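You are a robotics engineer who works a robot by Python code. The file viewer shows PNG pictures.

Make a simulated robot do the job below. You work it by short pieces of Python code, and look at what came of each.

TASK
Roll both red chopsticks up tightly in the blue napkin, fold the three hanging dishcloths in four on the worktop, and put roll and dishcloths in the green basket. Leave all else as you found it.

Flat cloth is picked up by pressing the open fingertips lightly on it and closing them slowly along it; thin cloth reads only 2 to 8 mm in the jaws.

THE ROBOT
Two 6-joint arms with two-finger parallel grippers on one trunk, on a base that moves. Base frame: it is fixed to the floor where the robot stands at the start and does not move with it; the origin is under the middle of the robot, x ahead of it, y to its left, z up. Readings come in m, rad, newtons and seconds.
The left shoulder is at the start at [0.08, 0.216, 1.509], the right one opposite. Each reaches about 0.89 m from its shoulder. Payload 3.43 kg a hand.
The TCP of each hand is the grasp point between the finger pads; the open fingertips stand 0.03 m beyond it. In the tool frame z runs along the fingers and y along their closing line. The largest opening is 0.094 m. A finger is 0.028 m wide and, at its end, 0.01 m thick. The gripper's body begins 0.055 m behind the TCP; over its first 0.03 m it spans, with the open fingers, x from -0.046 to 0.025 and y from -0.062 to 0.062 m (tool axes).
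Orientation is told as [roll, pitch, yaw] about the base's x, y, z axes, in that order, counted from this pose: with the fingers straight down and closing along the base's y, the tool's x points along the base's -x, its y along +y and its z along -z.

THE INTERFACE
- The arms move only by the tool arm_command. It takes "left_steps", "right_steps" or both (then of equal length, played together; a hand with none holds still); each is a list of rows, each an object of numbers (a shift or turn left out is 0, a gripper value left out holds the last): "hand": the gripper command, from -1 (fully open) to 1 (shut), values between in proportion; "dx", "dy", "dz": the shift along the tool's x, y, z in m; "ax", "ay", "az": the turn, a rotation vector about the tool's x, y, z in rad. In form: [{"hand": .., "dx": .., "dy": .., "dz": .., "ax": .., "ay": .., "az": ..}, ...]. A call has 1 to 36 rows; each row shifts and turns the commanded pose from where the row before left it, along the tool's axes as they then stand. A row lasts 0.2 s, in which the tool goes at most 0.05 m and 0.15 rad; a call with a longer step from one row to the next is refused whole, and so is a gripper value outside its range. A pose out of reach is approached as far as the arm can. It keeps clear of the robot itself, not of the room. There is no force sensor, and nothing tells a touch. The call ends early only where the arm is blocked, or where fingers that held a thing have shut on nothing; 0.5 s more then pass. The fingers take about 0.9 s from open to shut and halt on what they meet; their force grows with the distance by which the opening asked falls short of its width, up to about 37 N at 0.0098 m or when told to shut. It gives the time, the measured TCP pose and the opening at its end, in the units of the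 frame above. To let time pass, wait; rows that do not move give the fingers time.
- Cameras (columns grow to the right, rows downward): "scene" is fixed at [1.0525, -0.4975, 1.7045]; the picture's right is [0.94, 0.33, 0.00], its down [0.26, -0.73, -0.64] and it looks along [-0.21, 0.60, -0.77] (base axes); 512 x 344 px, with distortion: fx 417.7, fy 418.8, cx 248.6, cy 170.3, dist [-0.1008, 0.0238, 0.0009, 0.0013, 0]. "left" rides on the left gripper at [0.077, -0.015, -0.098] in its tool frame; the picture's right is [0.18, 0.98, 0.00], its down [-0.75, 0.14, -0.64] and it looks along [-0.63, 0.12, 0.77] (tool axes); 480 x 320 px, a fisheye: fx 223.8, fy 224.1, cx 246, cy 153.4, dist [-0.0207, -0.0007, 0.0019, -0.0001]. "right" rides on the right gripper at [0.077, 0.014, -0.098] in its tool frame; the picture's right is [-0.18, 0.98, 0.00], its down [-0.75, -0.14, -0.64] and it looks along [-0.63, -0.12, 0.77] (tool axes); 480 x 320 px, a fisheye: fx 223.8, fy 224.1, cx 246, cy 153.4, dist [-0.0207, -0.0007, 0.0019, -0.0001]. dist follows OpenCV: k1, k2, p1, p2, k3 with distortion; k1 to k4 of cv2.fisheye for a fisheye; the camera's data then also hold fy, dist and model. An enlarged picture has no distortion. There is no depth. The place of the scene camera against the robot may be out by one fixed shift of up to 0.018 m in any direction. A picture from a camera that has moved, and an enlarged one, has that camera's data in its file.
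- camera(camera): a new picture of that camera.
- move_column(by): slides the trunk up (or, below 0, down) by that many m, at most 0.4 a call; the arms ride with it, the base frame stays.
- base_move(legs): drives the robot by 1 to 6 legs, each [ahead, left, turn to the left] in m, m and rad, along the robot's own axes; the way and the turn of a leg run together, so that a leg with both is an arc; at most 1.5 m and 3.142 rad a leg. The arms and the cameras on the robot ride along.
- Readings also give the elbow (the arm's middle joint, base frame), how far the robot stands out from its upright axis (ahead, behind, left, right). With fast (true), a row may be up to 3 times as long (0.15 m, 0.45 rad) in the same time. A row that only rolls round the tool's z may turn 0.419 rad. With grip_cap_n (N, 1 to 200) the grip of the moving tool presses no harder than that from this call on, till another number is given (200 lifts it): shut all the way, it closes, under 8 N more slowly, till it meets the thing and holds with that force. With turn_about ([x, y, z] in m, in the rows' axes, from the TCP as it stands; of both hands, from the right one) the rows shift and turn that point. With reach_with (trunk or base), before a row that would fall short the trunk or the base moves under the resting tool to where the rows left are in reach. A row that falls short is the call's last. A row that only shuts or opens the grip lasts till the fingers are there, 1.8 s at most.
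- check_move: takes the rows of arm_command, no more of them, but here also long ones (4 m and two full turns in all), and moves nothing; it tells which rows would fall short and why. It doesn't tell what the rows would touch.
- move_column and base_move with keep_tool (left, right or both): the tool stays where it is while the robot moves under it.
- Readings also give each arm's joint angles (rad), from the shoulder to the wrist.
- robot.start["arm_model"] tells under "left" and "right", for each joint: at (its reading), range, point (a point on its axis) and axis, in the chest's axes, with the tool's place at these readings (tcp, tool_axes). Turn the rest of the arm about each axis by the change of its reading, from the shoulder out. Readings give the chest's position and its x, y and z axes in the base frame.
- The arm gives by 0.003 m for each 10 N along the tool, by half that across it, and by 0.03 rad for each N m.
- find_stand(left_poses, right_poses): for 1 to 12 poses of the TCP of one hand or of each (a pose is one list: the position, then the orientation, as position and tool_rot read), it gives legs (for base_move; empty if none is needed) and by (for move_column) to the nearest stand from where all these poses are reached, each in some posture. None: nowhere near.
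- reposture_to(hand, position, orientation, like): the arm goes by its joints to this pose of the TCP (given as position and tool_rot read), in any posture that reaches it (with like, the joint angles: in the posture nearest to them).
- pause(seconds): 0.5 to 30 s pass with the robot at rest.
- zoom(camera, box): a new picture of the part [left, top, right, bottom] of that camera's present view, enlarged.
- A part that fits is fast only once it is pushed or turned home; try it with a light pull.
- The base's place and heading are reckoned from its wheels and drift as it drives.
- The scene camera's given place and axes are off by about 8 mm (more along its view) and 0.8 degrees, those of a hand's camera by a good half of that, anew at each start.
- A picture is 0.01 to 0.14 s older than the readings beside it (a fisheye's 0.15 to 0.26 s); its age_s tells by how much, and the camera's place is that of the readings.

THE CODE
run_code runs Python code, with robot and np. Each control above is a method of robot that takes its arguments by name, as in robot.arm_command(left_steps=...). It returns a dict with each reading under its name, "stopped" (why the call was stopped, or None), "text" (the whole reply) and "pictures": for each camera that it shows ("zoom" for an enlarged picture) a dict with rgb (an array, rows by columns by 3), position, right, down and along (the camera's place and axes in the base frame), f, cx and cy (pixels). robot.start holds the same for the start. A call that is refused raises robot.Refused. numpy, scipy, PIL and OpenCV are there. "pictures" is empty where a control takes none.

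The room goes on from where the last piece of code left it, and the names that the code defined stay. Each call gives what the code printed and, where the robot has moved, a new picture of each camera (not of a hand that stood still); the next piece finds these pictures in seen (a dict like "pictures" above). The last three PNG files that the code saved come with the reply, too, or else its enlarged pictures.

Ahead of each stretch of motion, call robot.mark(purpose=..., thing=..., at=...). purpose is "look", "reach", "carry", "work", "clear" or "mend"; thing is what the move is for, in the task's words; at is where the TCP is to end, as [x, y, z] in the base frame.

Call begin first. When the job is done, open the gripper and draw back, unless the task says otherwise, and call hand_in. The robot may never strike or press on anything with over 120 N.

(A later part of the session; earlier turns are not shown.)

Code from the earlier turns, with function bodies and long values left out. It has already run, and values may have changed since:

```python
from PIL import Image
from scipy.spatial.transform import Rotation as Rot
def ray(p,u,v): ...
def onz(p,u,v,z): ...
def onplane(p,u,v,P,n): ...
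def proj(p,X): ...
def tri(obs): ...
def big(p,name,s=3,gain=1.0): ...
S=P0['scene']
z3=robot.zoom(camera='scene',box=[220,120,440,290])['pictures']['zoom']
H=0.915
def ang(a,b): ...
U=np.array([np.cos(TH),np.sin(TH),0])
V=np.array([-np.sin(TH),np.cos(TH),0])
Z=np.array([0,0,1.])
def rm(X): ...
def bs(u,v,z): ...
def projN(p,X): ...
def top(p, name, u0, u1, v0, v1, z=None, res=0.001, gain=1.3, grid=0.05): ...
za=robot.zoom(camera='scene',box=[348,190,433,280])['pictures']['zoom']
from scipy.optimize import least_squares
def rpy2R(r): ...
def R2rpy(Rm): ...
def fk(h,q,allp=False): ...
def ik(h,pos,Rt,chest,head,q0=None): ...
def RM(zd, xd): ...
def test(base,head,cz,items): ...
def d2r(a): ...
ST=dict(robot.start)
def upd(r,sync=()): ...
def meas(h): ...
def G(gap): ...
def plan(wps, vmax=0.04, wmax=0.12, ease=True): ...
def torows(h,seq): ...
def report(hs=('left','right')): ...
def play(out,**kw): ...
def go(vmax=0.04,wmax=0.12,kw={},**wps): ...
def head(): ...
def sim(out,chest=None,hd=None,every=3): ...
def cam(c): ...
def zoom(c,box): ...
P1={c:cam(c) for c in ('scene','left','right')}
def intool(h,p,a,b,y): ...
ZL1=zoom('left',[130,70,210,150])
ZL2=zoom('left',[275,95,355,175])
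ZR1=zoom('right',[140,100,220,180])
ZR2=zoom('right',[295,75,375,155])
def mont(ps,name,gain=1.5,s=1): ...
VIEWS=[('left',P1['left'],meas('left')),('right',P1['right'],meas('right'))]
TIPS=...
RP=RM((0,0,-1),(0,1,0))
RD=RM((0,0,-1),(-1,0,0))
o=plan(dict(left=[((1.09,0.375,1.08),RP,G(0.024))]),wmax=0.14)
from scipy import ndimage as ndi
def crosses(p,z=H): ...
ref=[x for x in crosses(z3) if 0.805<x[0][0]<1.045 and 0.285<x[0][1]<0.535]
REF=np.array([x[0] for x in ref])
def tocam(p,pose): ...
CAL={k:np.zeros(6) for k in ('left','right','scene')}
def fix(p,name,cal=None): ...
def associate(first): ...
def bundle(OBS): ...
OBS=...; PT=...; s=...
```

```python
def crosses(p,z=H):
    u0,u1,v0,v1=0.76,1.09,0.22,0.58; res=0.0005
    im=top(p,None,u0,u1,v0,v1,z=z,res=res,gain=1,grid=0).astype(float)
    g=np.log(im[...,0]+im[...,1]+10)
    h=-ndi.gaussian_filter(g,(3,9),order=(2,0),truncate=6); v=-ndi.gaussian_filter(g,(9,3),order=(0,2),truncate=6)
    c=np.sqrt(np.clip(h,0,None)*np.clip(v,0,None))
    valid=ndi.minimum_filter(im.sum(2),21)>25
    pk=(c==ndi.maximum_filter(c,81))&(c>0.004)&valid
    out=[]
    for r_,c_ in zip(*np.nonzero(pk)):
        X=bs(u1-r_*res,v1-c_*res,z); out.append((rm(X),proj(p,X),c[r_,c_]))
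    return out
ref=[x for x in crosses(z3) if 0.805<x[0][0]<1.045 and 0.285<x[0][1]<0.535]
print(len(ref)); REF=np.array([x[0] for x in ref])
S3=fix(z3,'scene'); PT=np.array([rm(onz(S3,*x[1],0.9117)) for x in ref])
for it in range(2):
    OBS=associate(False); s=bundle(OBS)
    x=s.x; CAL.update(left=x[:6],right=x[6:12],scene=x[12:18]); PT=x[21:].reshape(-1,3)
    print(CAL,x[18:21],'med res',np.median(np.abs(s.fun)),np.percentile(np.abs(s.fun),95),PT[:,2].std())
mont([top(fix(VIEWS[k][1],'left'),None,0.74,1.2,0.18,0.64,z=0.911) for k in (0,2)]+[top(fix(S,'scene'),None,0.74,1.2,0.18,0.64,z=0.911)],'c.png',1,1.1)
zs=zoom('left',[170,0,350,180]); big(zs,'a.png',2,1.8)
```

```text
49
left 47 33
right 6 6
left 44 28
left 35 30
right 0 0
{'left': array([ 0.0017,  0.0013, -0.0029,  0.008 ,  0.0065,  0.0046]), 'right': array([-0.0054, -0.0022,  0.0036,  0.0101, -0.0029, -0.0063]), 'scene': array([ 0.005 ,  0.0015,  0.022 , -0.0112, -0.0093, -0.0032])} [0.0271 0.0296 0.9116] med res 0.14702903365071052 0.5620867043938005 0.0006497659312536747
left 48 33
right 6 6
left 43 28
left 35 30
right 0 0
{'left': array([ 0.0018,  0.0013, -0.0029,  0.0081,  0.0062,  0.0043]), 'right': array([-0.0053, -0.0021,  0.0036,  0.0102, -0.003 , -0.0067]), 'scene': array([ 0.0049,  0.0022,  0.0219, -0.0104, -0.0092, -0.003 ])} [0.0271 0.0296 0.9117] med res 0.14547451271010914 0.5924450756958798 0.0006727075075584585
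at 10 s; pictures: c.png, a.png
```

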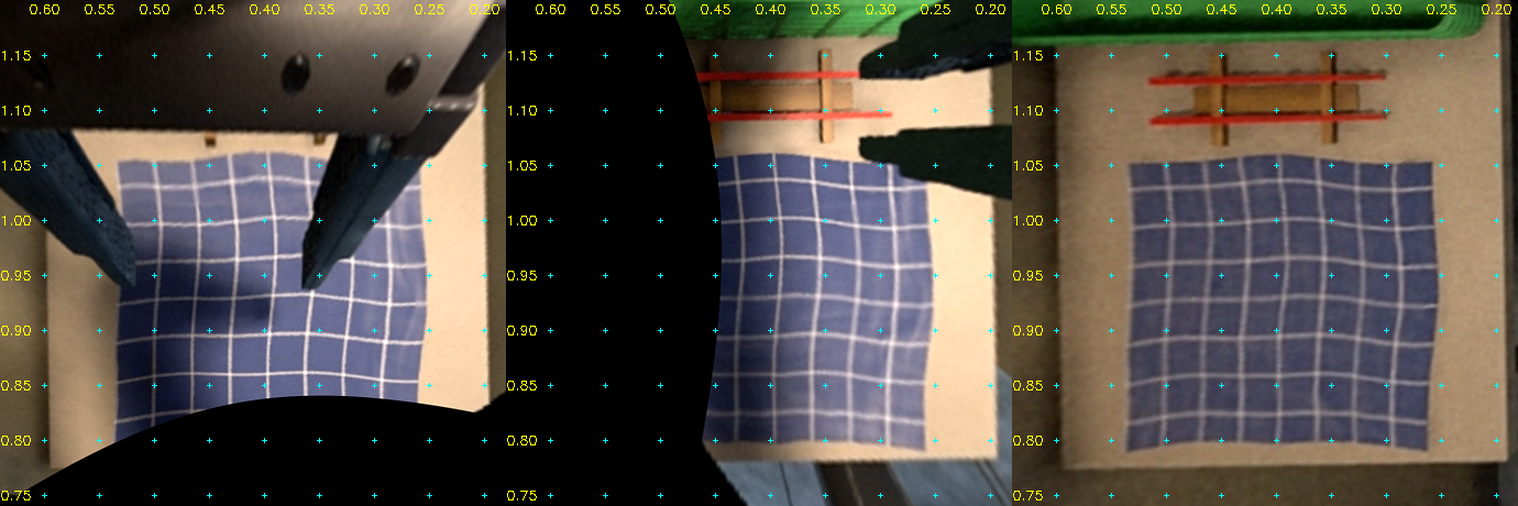

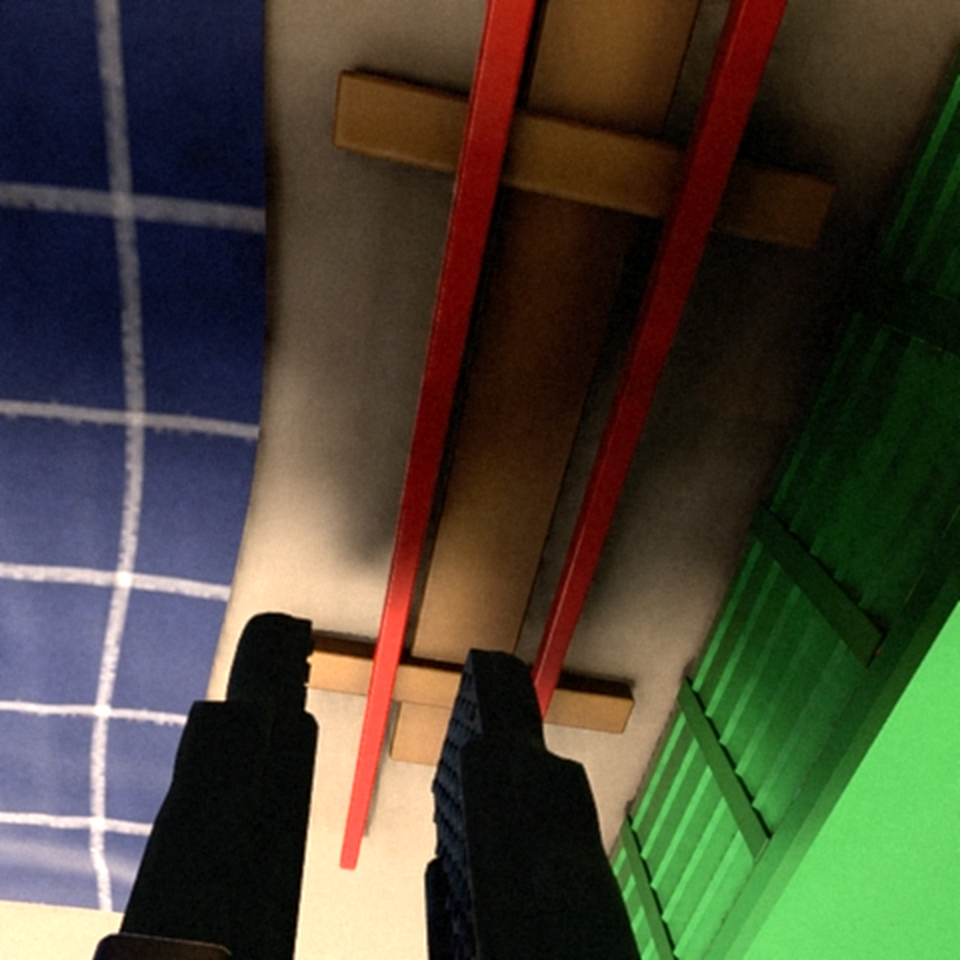

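```python
def F(p,n): return fix(p,n)
def T(obs):
    X,e=tri(obs); return rm(X),e
def px(a,s): return (a+0.5)/s-0.5
Za=F(za,'scene'); Zs=F(zs,'left'); V2=F(VIEWS[2][1],'left'); V3=F(VIEWS[3][1],'left'); Sf=F(S,'scene')
def O(p,a,b,s): return (p,px(a,s),px(b,s))
tipA=T([O(Za,283,566,2),O(Zs,348,868,2),O(V2,714,364,3)]); print('tipA top',tipA)
print('bar corner',T([O(Za,297,374,2),O(V2,678,231,3)]),T([O(Za,459,134,2),O(Zs,340,72,2)]),T([O(Za,728,280,2),O(Zs,836,184,2)]),T([O(Za,581,537,2),O(Zs,634,697,2)]))
print('plank',T([O(Za,348,517,2),O(Zs,391,760,2)]))
print('table corner',T([O(Sf,630,666,3),O(V2,215,433,3),O(V3,151,518,3)]))
print('counter corner',T([O(Sf,564,719,3),O(V2,236,503,3),O(V3,181,587,3)]))
zt=tipA[0][2]
for n,(a,b) in dict(A0=(283,566),A1=(611,47),B0=(408,641),B1=(726,108)).items(): print(n,rm(onz(Za,px(a,2),px(b,2),zt+(0.001 if n[1]=='1' else 0))))
for n,ls in dict(Athick=[(601,43),(621,52)],Athin=[(276,563),(291,570)]).items(): print(n,[rm(onz(Za,px(a,2),px(b,2),zt)) for a,b in ls])
print('left cam A',[rm(onz(Zs,px(a,2),px(b,2),zt)) for a,b in [(488,0),(533,0),(420,400),(450,400),(340,866),(357,868)]])
print('left cam B',[rm(onz(Zs,px(a,2),px(b,2),zt)) for a,b in [(742,0),(786,0),(622,400),(648,400)]])
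for z in (0.97,0.98,0.99): print('rim',z,[rm(onz(Za,px(a,2),px(b,2),z)) for a,b in [(935,0),(546,690)]],[rm(onz(Zs,px(a,2),px(b,2),z)) for a,b in [(958,560),(700,958)]])
```

```text
tipA top (array([1.096 , 0.2959, 0.9221]), [0.0007, 0.0005, 0.0004])
bar corner (array([1.0704, 0.3539, 0.9154]), [0.0006, 0.0006]) (array([1.0695, 0.4536, 0.9171]), [0.0002, 0.0002]) (array([1.1523, 0.4551, 0.9172]), [0.0002, 0.0002]) (array([1.1542, 0.3558, 0.9164]), [0.0004, 0.0004])
plank (array([1.1019, 0.325 , 0.9125]), [0.0004, 0.0004])
table corner (array([0.7816, 0.1923, 0.9086]), [0.0003, 0.0007, 0.0005])
counter corner (array([0.776 , 0.1291, 0.9095]), [0.0015, 0.001, 0.0005])
A0 [1.0953 0.2958 0.9221]
A1 [1.0916 0.5052 0.9231]
B0 [1.1312 0.2968 0.9221]
B1 [1.1276 0.5054 0.9231]
Athick [array([1.0885, 0.5056, 0.9221]), array([1.0946, 0.5062, 0.9221])]
Athin [array([1.0934, 0.2954, 0.9221]), array([1.0975, 0.2961, 0.9221])]
left cam A [array([1.0898, 0.4656, 0.9221]), array([1.0963, 0.4668, 0.9221]), array([1.0913, 0.4109, 0.9221]), array([1.0967, 0.412 , 0.9221]), array([1.0942, 0.2959, 0.9221]), array([1.0987, 0.2961, 0.9221])]
left cam B [array([1.1262, 0.4726, 0.9221]), array([1.1325, 0.4738, 0.9221]), array([1.1278, 0.4179, 0.9221]), array([1.1325, 0.4188, 0.9221])]
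rim 0.97 [array([1.1605, 0.5371, 0.97  ]), array([1.1645, 0.2787, 0.97  ])] [array([1.1719, 0.4154, 0.97  ]), array([1.1685, 0.3262, 0.97  ])]
rim 0.98 [array([1.1604, 0.5277, 0.98  ]), array([1.1643, 0.2729, 0.98  ])] [array([1.1647, 0.4182, 0.98  ]), array([1.1616, 0.3358, 0.98  ])]
rim 0.99 [array([1.1602, 0.5183, 0.99  ]), array([1.1642, 0.2671, 0.99  ])] [array([1.1575, 0.421 , 0.99  ]), array([1.1546, 0.3454, 0.99  ])]
at 10 s; pictures: none, as the robot has not moved
```

```python
HT=0.909
RPa=RM((0,0,-1),(-0.017,1,0))
robot.mark(purpose='reach',thing='red chopstick',at=list(bs(1.094,0.401,0.9465)))
go(left=[((1.094,0.401,0.965),RPa,None),((1.094,0.401,0.9465),RPa,None)],n=[2,2])
go(left=[(None,None,1.0)])
robot.mark(purpose='carry',thing='red chopstick',at=list(bs(0.856,0.238,0.94)))
o=plan(dict(left=[((1.085,0.395,0.985),RPa,None),((0.96,0.30,0.985),RM((0,0,-1),(-1,0.5,0)),None),((0.868,0.238,0.955),RD,None)],n=[2,0,0]),wmax=0.14); sim(o)
```

```text
left [1.0932 0.4012 0.946 ] dev [-0.8  0.2 -0.5] ang 0.006 gap 0.0239 q [ 0.1   0.68  0.95 -0.   -1.63 -1.65]
t 11.2 chest [0.4376 0.1319 1.4281]
left [1.0935 0.4014 0.9467] dev [-0.5  0.4  0.2] ang 0.006 gap 0.0046 q [ 0.1   0.68  0.95 -0.   -1.63 -1.65]
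t 11.9 chest [0.4374 0.1319 1.4281]
left 2 [1.069 0.383 0.985] err 0.000 [ 0.07  0.6   1.22  0.   -1.81 -1.48] el [0.75 0.36 1.15] wr [1.07 0.38 1.19]
left 5 [1.022 0.348 0.985] err 0.000 [ 0.01  0.45  1.46  0.   -1.91 -1.01] el [0.71 0.35 1.12] wr [1.02 0.35 1.19]
left 8 [0.976 0.312 0.985] err 0.000 [-0.07  0.33  1.65  0.   -1.98 -0.52] el [0.67 0.34 1.1 ] wr [0.98 0.31 1.19]
left 11 [0.914 0.269 0.97 ] err 0.000 [-0.19  0.17  1.82  0.   -2.   -0.04] el [0.62 0.33 1.08] wr [0.91 0.27 1.18]
left 13 [0.868 0.238 0.955] err 0.000 [-0.29  0.06  1.91  0.   -1.98  0.3 ] el [0.58 0.33 1.07] wr [0.87 0.24 1.16]
at 12 s; pictures: scene, left
```

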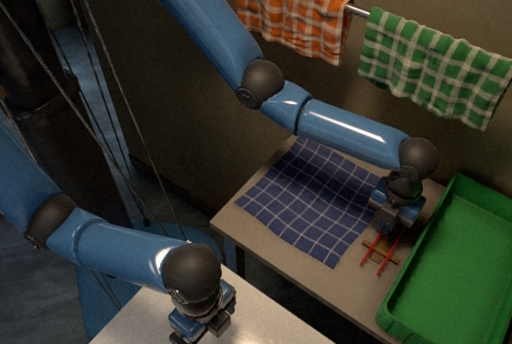

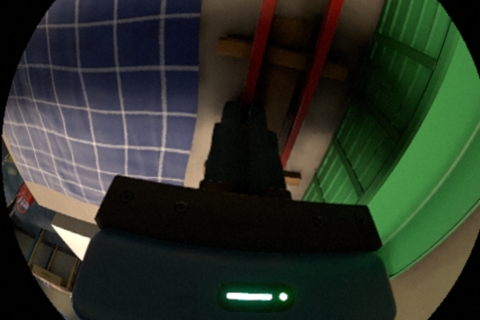

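```python
o=plan(dict(left=[((1.085,0.395,0.98),RPa,None),((0.96,0.30,0.975),RM((0,0,-1),(-1,0.5,0)),None),((0.862,0.238,0.950),RD,None)],n=[2,0,4]),wmax=0.14)
play(o)
a=F(zoom('left',[150,0,340,190]),'left'); b=F(zoom('scene',[190,150,340,290]),'scene')
mont([a,b],'a.png',1.5,1.6)
```

```text
left [0.8603 0.2395 0.9502] dev [-1.7  1.5  0.2] ang 0.006 gap 0.0046 q [-0.3   0.04  1.93 -0.   -1.96  0.3 ]
t 15.3 chest [0.4374 0.1318 1.4281]
at 15 s; pictures: scene, left, a.png
```

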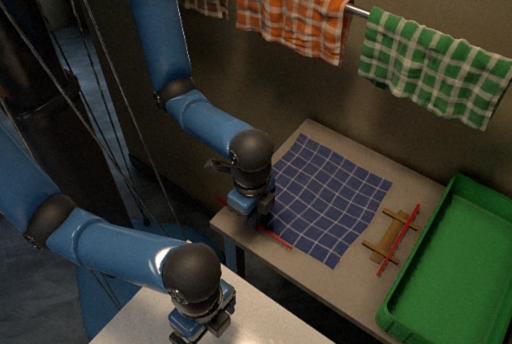

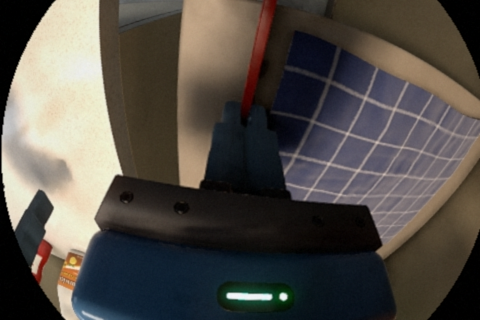

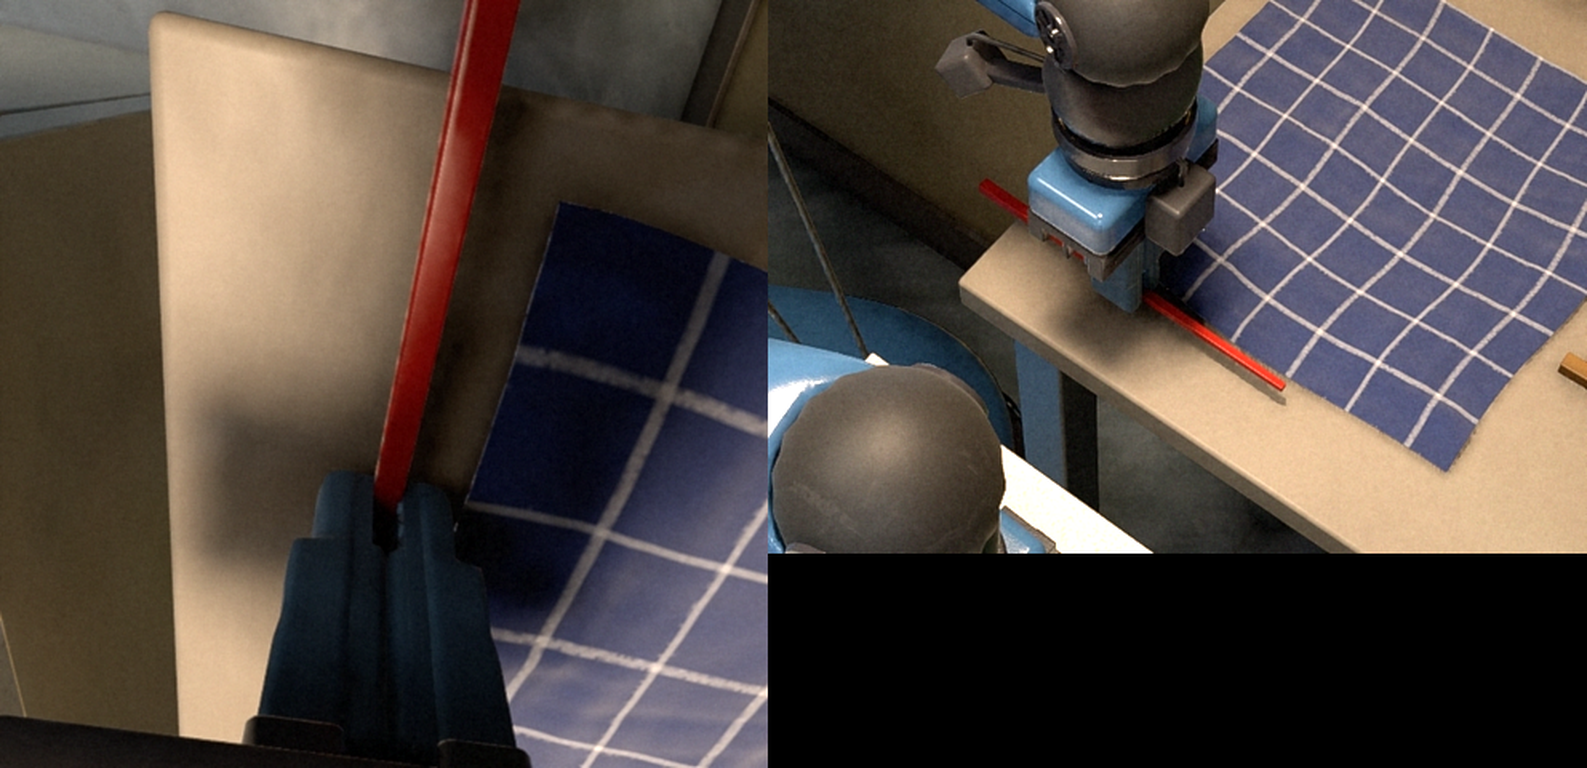

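```python
print([rm(onz(a,px(x,1.6),px(y,1.6),HT-0.001)) for x,y in [(160,13),(440,72),(715,128),(152,60),(178,730)]])
print('nap',[rm(onz(a,px(x,1.6),px(y,1.6),0.9115)) for x,y in [(560,203),(517,350),(466,503),(765,270)]])
print('ends',[rm(onz(b,px(x-768,1.6),px(y,1.6),0.926)) for x,y in [(984,182),(1283,385)]])
print('near edge',[rm(onz(F(z3,'scene'),x,y,HT)) for x,y in [(11,209),(100,110),(205,0)]])
```

```text
[array([0.782 , 0.1922, 0.908 ]), array([0.7811, 0.2363, 0.908 ]), array([0.7798, 0.2835, 0.908 ]), array([0.7879, 0.1908, 0.908 ]), array([0.9467, 0.1929, 0.908 ])]
nap [array([0.7945, 0.2606, 0.9115]), array([0.8196, 0.2606, 0.9115]), array([0.8541, 0.2592, 0.9115]), array([0.7978, 0.3014, 0.9115])]
ends [array([0.7574, 0.2428, 0.926 ]), array([0.9644, 0.2403, 0.926 ])]
near edge [array([0.7858, 0.1866, 0.909 ]), array([0.7785, 0.3554, 0.909 ]), array([0.775 , 0.5899, 0.909 ])]
at 15 s; pictures: none, as the robot has not moved
```

```python
go(left=[((0.859,0.238,0.9395),RD,None)],n=[2])
robot.mark(purpose='clear',thing='red chopstick',at=list(bs(0.859,0.238,0.955)))
go(left=[(None,None,G(0.016))])
o=plan(dict(left=[((0.857,0.238,0.956),RD,None),((0.82,0.286,0.952),RD,G(0.04))],right=[((0.965,0.07,0.985),RD,G(0.07)),((1.0,0.280,0.96),RD,G(0.04))],n=[2,6])); sim(o,every=2)
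print(robot.check_move(**{h+'_steps':torows(h,o[h]) for h in o})['text'])
```

```text
left [0.8576 0.2392 0.94  ] dev [-1.4  1.2  0.5] ang 0.006 gap 0.0046 q [-0.3   0.02  1.91 -0.   -1.93  0.3 ]
t 16.0 chest [0.4372 0.1319 1.4282]
left [0.8577 0.2393 0.94  ] dev [-1.3  1.3  0.5] ang 0.007 gap 0.0155 q [-0.3   0.02  1.91 -0.   -1.93  0.3 ]
t 16.8 chest [0.4372 0.1319 1.4281]
left 1 [0.857 0.238 0.956] err 0.000 [-0.3   0.04  1.95  0.   -1.98  0.31] el [0.57 0.33 1.07] wr [0.86 0.24 1.16]
left 3 [0.845 0.254 0.955] err 0.000 [-0.27 -0.01  2.    0.   -1.99  0.28] el [0.55 0.34 1.07] wr [0.84 0.25 1.16]
left 5 [0.832 0.27  0.953] err 0.000 [-0.23 -0.05  2.04  0.   -1.98  0.24] el [0.54 0.34 1.06] wr [0.83 0.27 1.16]
left 7 [0.82  0.286 0.952] err 0.000 [-0.19 -0.1   2.08  0.   -1.98  0.2 ] el [0.52 0.35 1.06] wr [0.82 0.29 1.16]
right 1 [0.965 0.07  0.985] err 0.000 [-0.34  0.38  1.58  0.   -1.96  0.33] el [ 0.67 -0.03  1.1 ] wr [0.96 0.07 1.19]
right 3 [0.977 0.14  0.977] err 0.000 [-0.46  0.48  1.4   0.   -1.87  0.45] el [0.69 0.   1.12] wr [0.98 0.14 1.18]
right 5 [0.988 0.21  0.968] err 0.000 [-0.56  0.61  1.14  0.   -1.75  0.56] el [0.72 0.04 1.15] wr [0.99 0.21 1.17]
right 7 [1.   0.28 0.96] err 0.000 [-0.65  0.82  0.74  0.   -1.55  0.64] el [0.75 0.09 1.21] wr [1.   0.28 1.17]
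every row is in reach
at 17 s; pictures: scene, left
```

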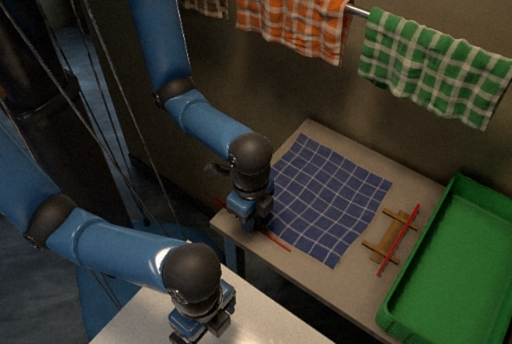

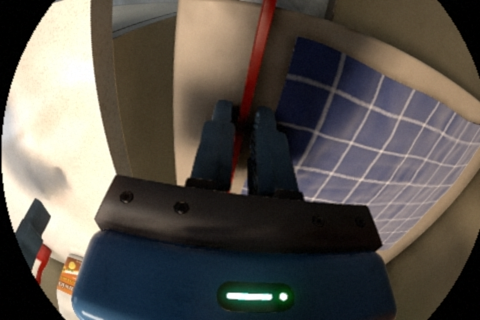

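```python
robot.mark(purpose='reach',thing='blue napkin',at=list(bs(0.82,0.286,0.94)))
play(o)
VIEWS.append(('right',cam('right'),meas('right')))
a=F(zoom('left',[150,0,340,190]),'left'); b=F(zoom('right',[150,0,340,190]),'right')
mont([a,b],'a.png',1.5,1.6)
mont([top(F(cam('left'),'left'),None,0.74,1.1,0.18,0.44,z=0.9115,res=0.0005),top(F(VIEWS[-1][1],'right'),None,0.74,1.1,0.18,0.44,z=0.9115,res=0.0005),top(F(z3,'scene'),None,0.74,1.1,0.18,0.44,z=0.9115,res=0.0005)],'c.png',1,1)
```

```text
left [0.8189 0.2874 0.9515] dev [-1.1  1.4 -0.5] ang 0.007 gap 0.0397 q [-0.19 -0.1   2.09 -0.   -1.98  0.19]
right [0.9991 0.2803 0.9592] dev [-0.9  0.3 -0.8] ang 0.004 gap 0.0399 q [-0.66  0.81  0.74 -0.   -1.55  0.65]
t 19.0 chest [0.4373 0.1313 1.4281]
at 19 s; pictures: scene, right, left, a.png, c.png
```

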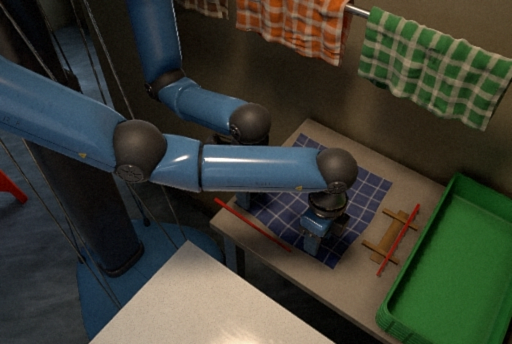

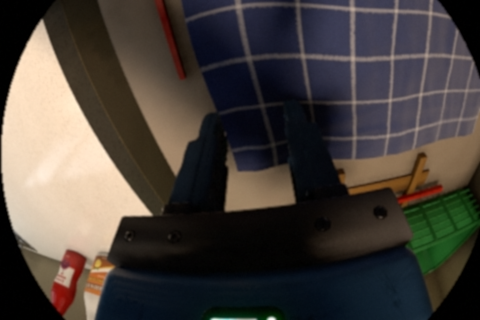

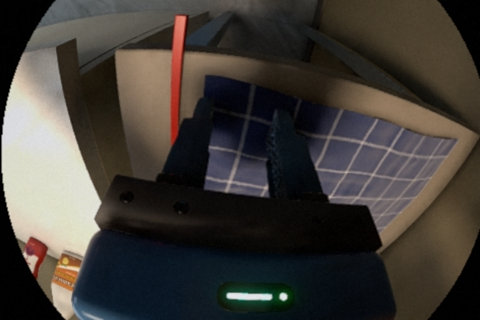

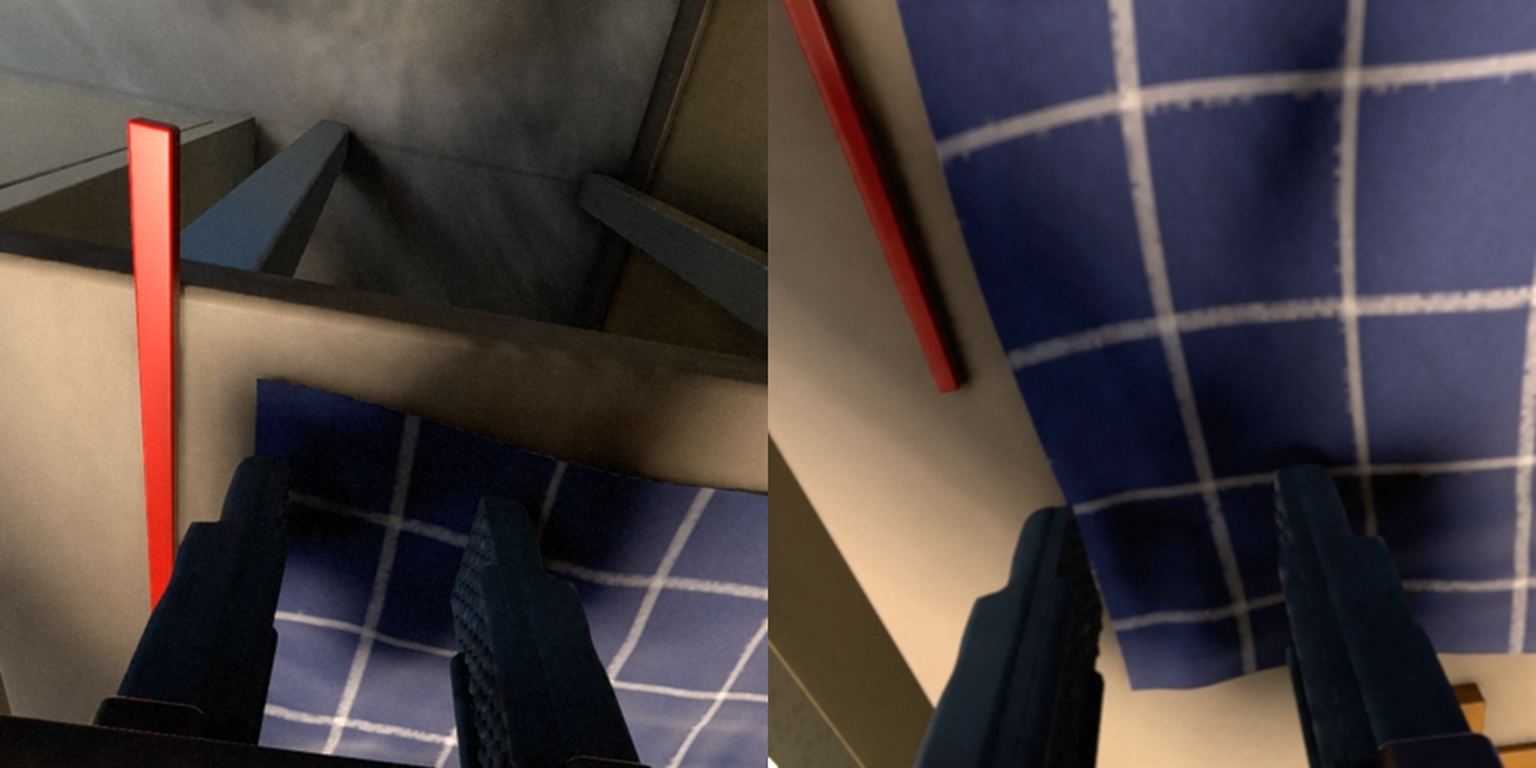

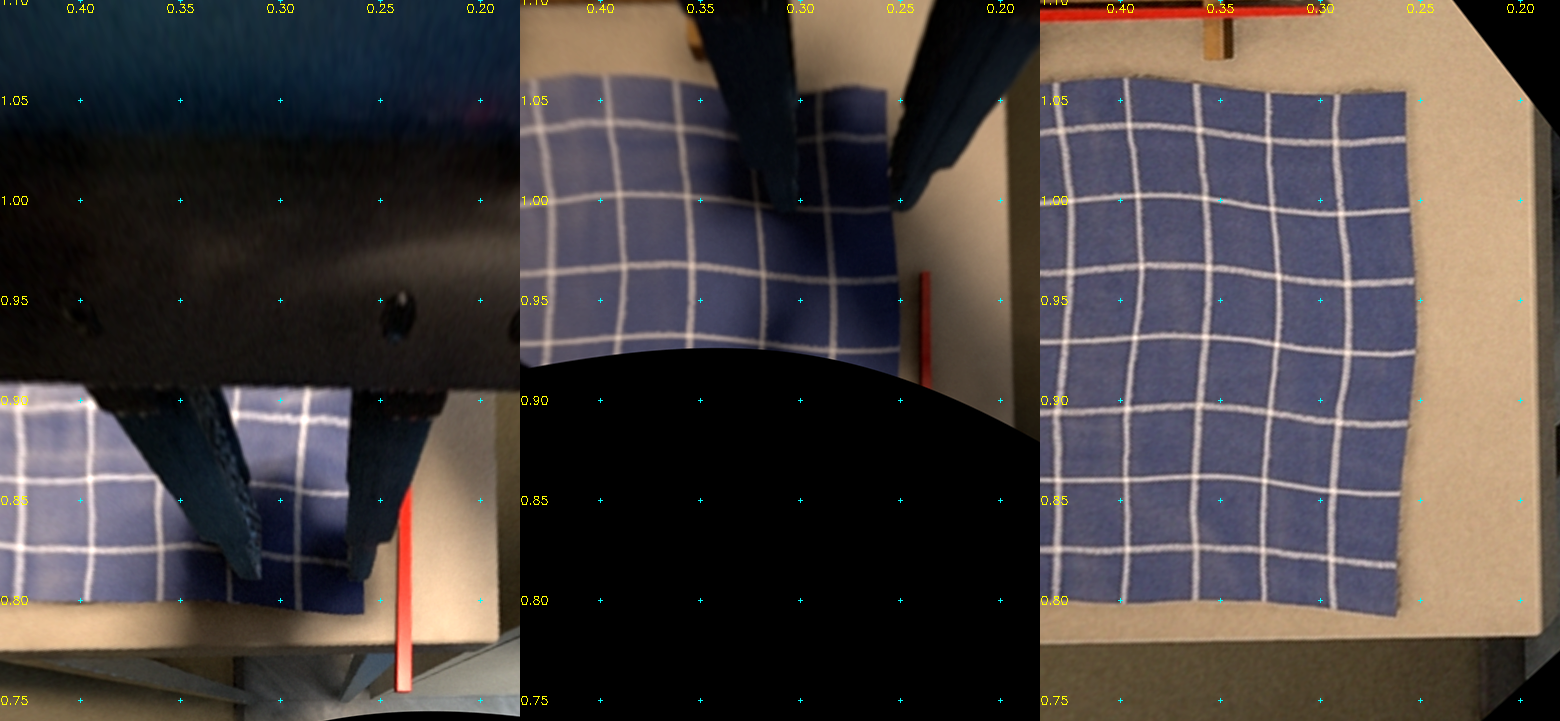

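```python
go(left=[((0.821,0.286,0.9392),RD,None),(None,None,None)],right=[((1.001,0.282,0.9392),RD,None),(None,None,None)],n=[3,1])
robot.mark(purpose='work',thing='blue napkin',at=list(bs(0.82,0.286,0.939)))
go(left=[(None,None,G(0.014)),(None,None,1.0),(None,None,1.0)],right=[(None,None,G(0.014)),(None,None,1.0),(None,None,1.0)],n=[5,2,1])
a=F(zoom('left',[150,0,340,190]),'left'); b=F(zoom('right',[150,0,340,190]),'right')
mont([a,b],'a.png',2,1.6)
```

```text
left [0.8194 0.2874 0.9412] dev [-1.6  1.4  2. ] ang 0.007 gap 0.0397 q [-0.18 -0.11  2.06  0.   -1.94  0.19]
right [1.0002 0.2826 0.9412] dev [-0.8  0.6  2. ] ang 0.005 gap 0.0399 q [-0.66  0.85  0.61 -0.   -1.46  0.65]
t 20.2 chest [0.4361 0.1314 1.4283]
left [0.8195 0.2873 0.9412] dev [-1.5  1.3  2. ] ang 0.008 gap 0.0021 q [-0.19 -0.11  2.06 -0.   -1.94  0.19]
right [1.0002 0.2822 0.9412] dev [-0.8  0.2  2. ] ang 0.004 gap 0.0069 q [-0.66  0.85  0.61 -0.   -1.46  0.65]
t 34.2 chest [0.4363 0.1313 1.4282]
at 34 s; pictures: scene, right, left, a.png
```

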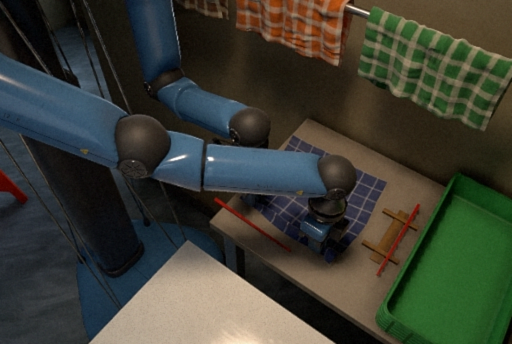

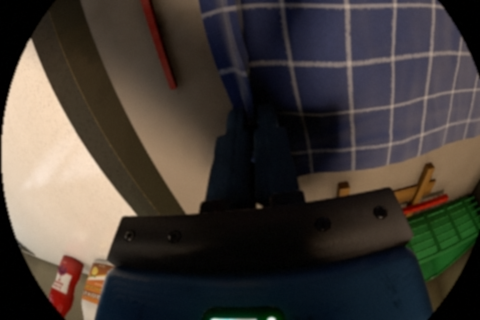

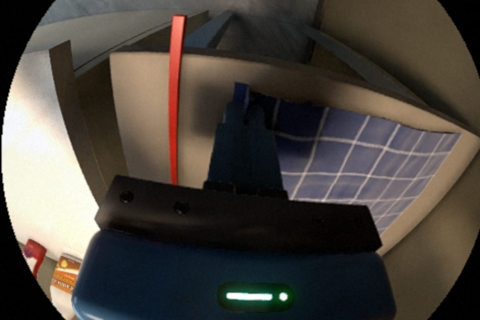

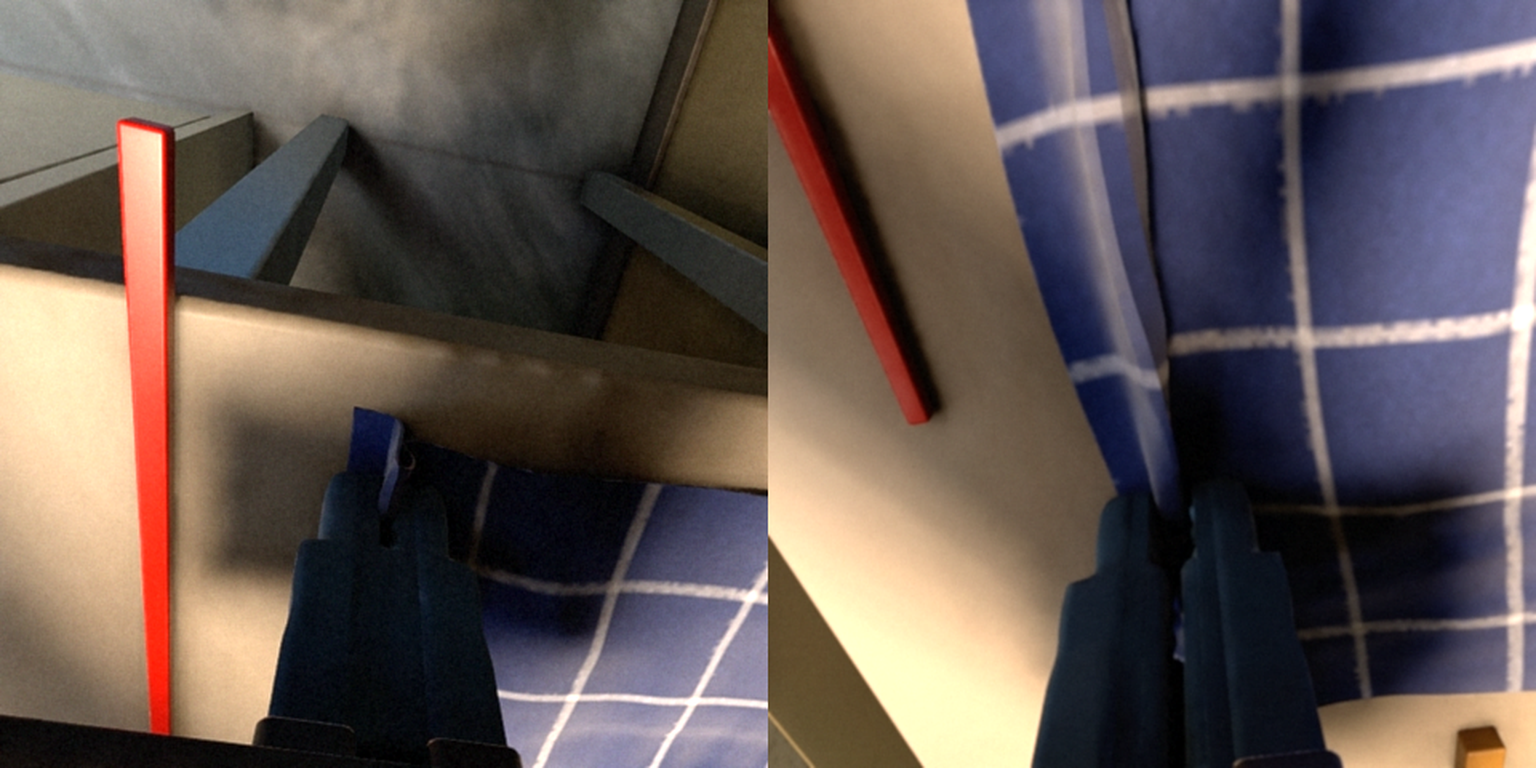

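```python
RD5=RM((0.09,0,-1),(-1,0,0))
o=plan(dict(left=[((0.819,0.280,0.969),RD5,None),((0.811,0.222,0.969),RD5,None),((0.810,0.217,0.949),RD,None)],
 right=[((0.999,0.276,0.969),RD,None),((0.991,0.220,0.969),RD,None),((0.990,0.215,0.949),RD,None)],n=[3,5,3])); sim(o,every=4)
robot.mark(purpose='work',thing='blue napkin',at=list(bs(0.81,0.217,0.949)))
play(o)
a=F(zoom('left',[150,0,340,190]),'left'); b=F(zoom('right',[150,0,340,190]),'right')
mont([a,b],'a.png',2,1.6)
```

```text
left 3 [0.817 0.268 0.969] err 0.000 [-0.26 -0.13  2.16 -0.03 -1.95  0.26] el [0.51 0.35 1.06] wr [0.8  0.27 1.17]
left 7 [0.811 0.222 0.969] err 0.000 [-0.42 -0.1   2.13 -0.04 -1.95  0.41] el [0.52 0.35 1.06] wr [0.79 0.22 1.17]
left 10 [0.81  0.217 0.949] err 0.000 [-0.41 -0.07  2.04  0.   -1.97  0.42] el [0.53 0.34 1.06] wr [0.81 0.22 1.15]
right 3 [0.997 0.265 0.969] err 0.000 [-0.63  0.76  0.87  0.   -1.63  0.63] el [0.74 0.08 1.19] wr [1.   0.26 1.17]
right 7 [0.991 0.22  0.969] err 0.000 [-0.58  0.64  1.09  0.   -1.73  0.57] el [0.72 0.05 1.16] wr [0.99 0.22 1.17]
right 10 [0.99  0.215 0.949] err 0.000 [-0.57  0.63  1.05  0.   -1.68  0.56] el [0.72 0.04 1.16] wr [0.99 0.21 1.15]
left [0.8087 0.2179 0.9481] dev [-1.3  0.9 -0.9] ang 0.003 gap 0.0021 q [-0.41 -0.08  2.05 -0.   -1.97  0.42]
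right [0.9895 0.215  0.9477] dev [-0.5 -0.  -1.3] ang 0.002 gap 0.0069 q [-0.57  0.62  1.06 -0.   -1.68  0.57]
t 36.8 chest [0.4378 0.1315 1.4281]
at 37 s; pictures: scene, right, left, a.png
```

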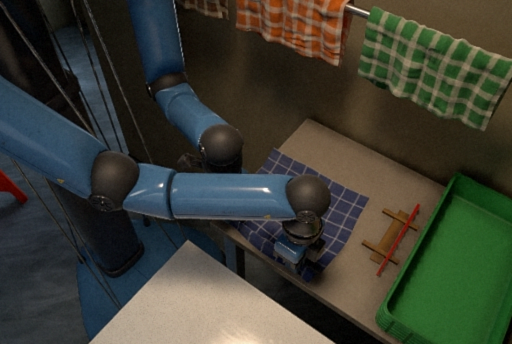

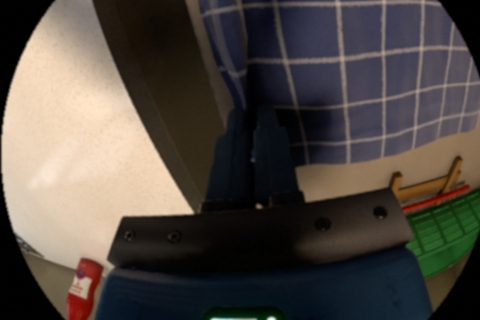

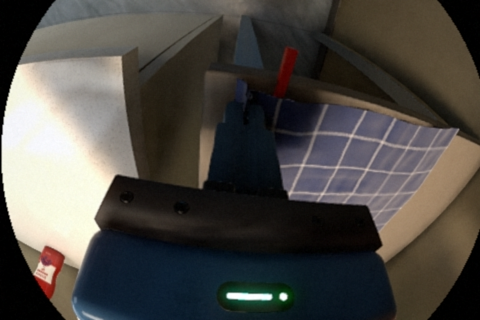

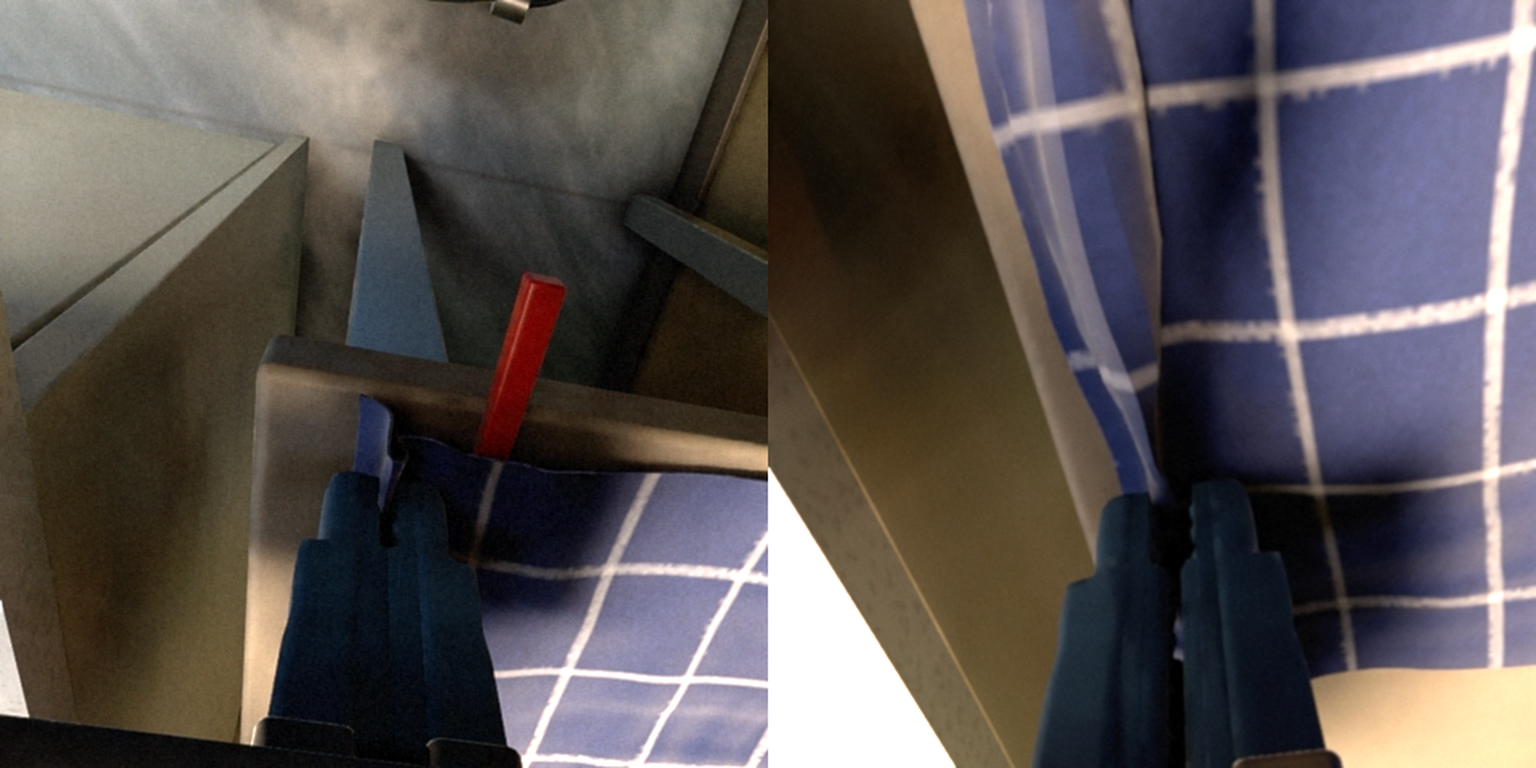

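```python
robot.mark(purpose='clear',thing='blue napkin',at=list(bs(0.82,0.21,0.98)))
go(left=[((0.810,0.213,0.951),RD,G(0.026))],right=[((0.990,0.211,0.951),RD,G(0.03))],n=[1])
o=plan(dict(left=[((0.810,0.213,0.952),RD,None),((0.818,0.213,0.98),RD5,None),((0.85,0.25,0.985),RD5,None)],
 right=[((0.990,0.211,0.952),RD,None),((0.99,0.205,0.98),RD,None),((0.96,0.03,0.99),RD,None)],n=[2,3,0]))
play(o)
b=F(zoom('scene',[190,130,370,300]),'scene'); a=F(cam('left'),'left')
big(b,'a.png',2,1.5)
```

```text
left [0.8088 0.2145 0.95  ] dev [-1.2  1.5 -1. ] ang 0.003 gap 0.026 q [-0.42 -0.07  2.05 -0.   -1.98  0.43]
right [0.9893 0.2108 0.9499] dev [-0.7 -0.2 -1.1] ang 0.002 gap 0.03 q [-0.57  0.61  1.08  0.   -1.69  0.56]
t 37.6 chest [0.4374 0.1318 1.4281]
left [0.8489 0.2511 0.9839] dev [-1.1  1.1 -1.1] ang 0.003 gap 0.026 q [-0.29 -0.02  2.1  -0.02 -2.    0.28]
right [0.9586 0.0297 0.9889] dev [-1.4 -0.3 -1.1] ang 0.003 gap 0.03 q [-0.26  0.33  1.66  0.   -1.99  0.26]
t 40.1 chest [0.4372 0.131  1.4282]
at 40 s; pictures: scene, right, left, a.png
```

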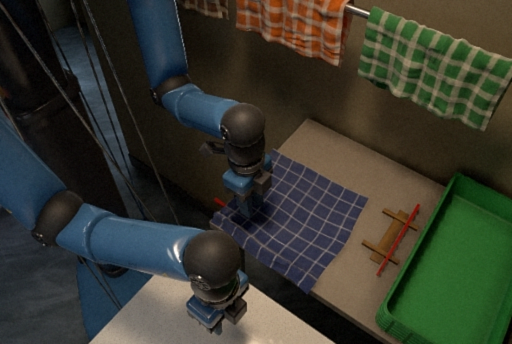

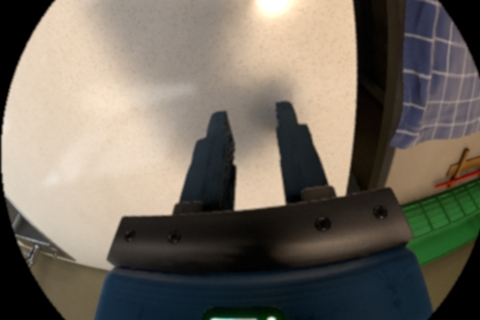

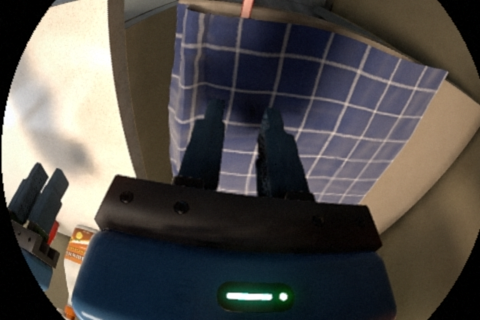

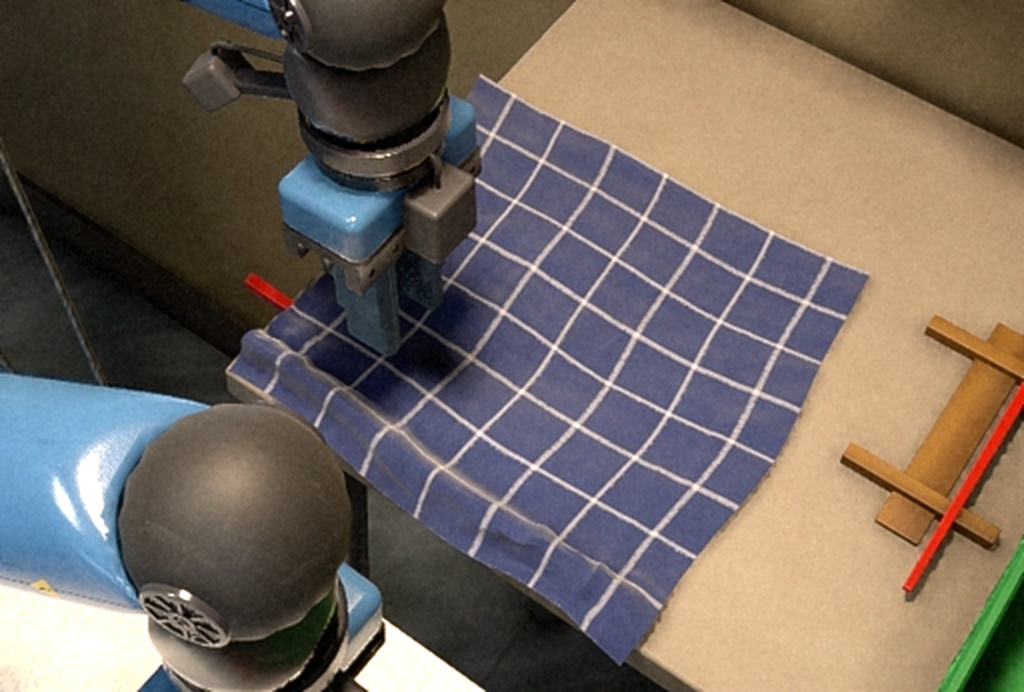

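```python
o=plan(dict(left=[((1.00,0.33,0.99),RM((0,0,-1),(-1,0.9,0)),G(0.02)),((1.11,0.395,0.985),RPa,G(0.017)),((1.130,0.401,0.965),RPa,None)],n=[0,0,2]),wmax=0.14); sim(o,every=4)
robot.mark(purpose='reach',thing='red chopstick',at=list(bs(1.13,0.401,0.9465)))
play(o)
a=F(zoom('left',[150,0,340,190]),'left'); b=F(zoom('scene',[190,130,370,300]),'scene')
mont([a],'a.png',2,1.6); ZB=b
top(b,'b.png',0.72,1.1,0.15,0.5,z=0.913,res=0.0005,grid=0.02);
```

```text
left 3 [0.95  0.303 0.988] err 0.000 [-0.09  0.25  1.78  0.01 -2.   -0.39] el [0.64 0.33 1.09] wr [0.94 0.3  1.19]
left 7 [1.037 0.352 0.988] err 0.000 [ 0.02  0.5   1.4   0.   -1.89 -1.02] el [0.72 0.35 1.13] wr [1.04 0.35 1.19]
left 11 [1.11  0.395 0.985] err 0.000 [ 0.09  0.75  0.94  0.   -1.69 -1.64] el [0.79 0.37 1.19] wr [1.11 0.39 1.19]
left 13 [1.13  0.401 0.965] err 0.000 [ 0.1   0.86  0.68  0.   -1.53 -1.64] el [0.82 0.37 1.22] wr [1.13 0.4  1.17]
left [1.1292 0.4017 0.9647] dev [-0.8  0.7 -0.3] ang 0.003 gap 0.017 q [ 0.1   0.85  0.7   0.   -1.54 -1.65]
t 43.5 chest [0.4375 0.1318 1.4281]
at 44 s; pictures: scene, left, a.png, b.png
```

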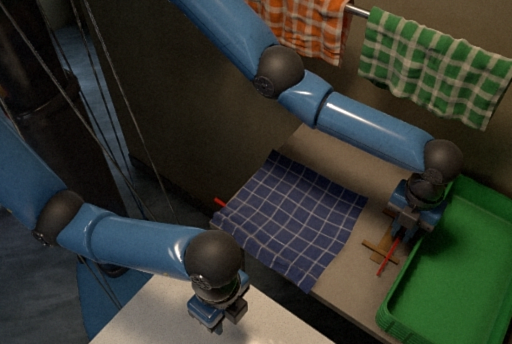

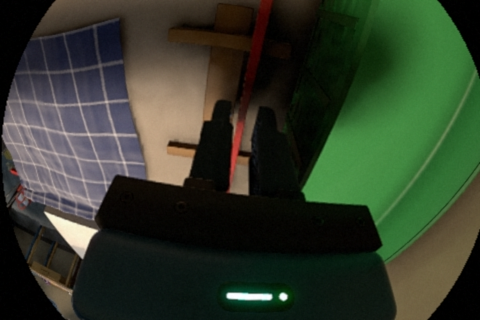

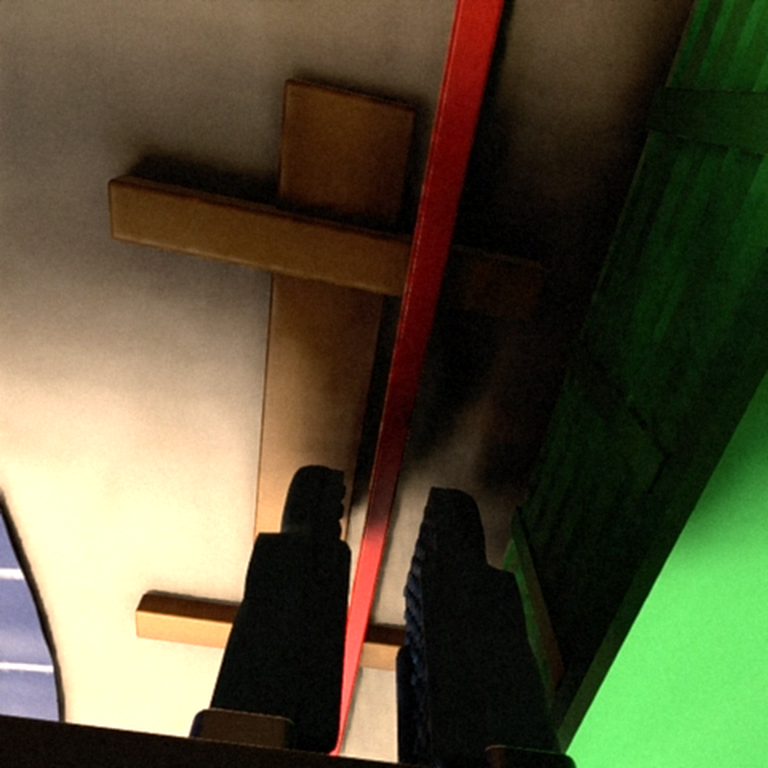

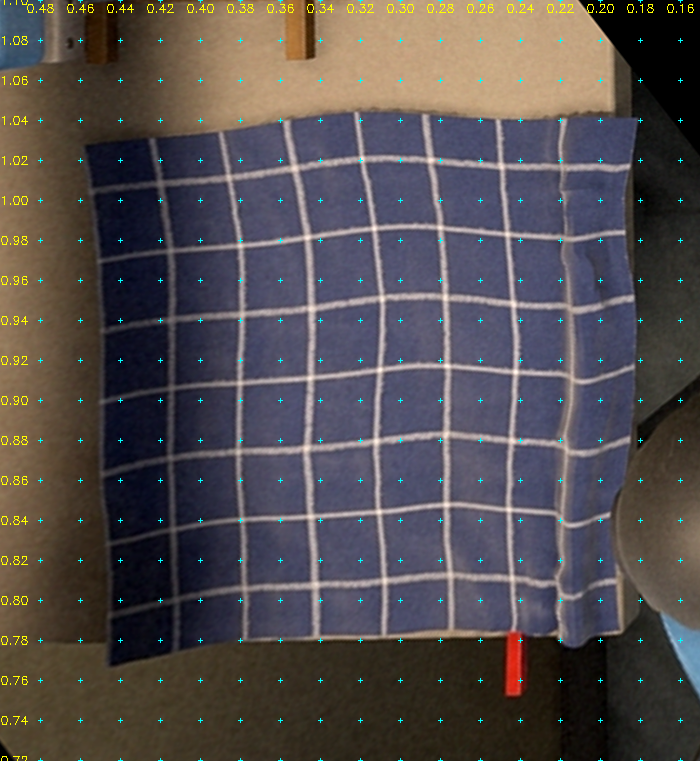

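```python
go(left=[((1.130,0.401,0.948),RPa,None)],n=[3])
go(left=[(None,None,1.0)])
assert 0.003<ST['left_finger_gap']<0.007
robot.mark(purpose='carry',thing='red chopstick',at=list(bs(0.858,0.250,0.946)))
o=plan(dict(left=[((1.122,0.398,0.975),RPa,None),((1.07,0.37,0.98),RM((0,0,-1),(-0.3,1,0)),None),((0.96,0.30,0.975),RM((0,0,-1),(-1,0.4,0)),None),((0.860,0.250,0.954),RD,None)],n=[2,0,0,4]),wmax=0.14)
play(o)
a=F(zoom('left',[170,0,330,140]),'left'); b=F(zoom('scene',[200,170,310,270]),'scene')
mont([a,b],'a.png',1.8,1.6)
```

```text
left [1.1292 0.4013 0.9474] dev [-0.8  0.3 -0.6] ang 0.003 gap 0.017 q [ 0.1   0.87  0.6   0.   -1.47 -1.65]
t 44.4 chest [0.4376 0.1318 1.4281]
left [1.1293 0.4013 0.9478] dev [-0.7  0.3 -0.2] ang 0.003 gap 0.0046 q [ 0.1   0.87  0.6   0.   -1.47 -1.65]
t 45.2 chest [0.4376 0.1318 1.4281]
left [0.8576 0.2513 0.9534] dev [-2.4  1.3 -0.6] ang 0.004 gap 0.0046 q [-0.26  0.02  1.95  0.   -1.98  0.27]
t 48.7 chest [0.4366 0.1318 1.4281]
at 49 s; pictures: scene, left, a.png
```

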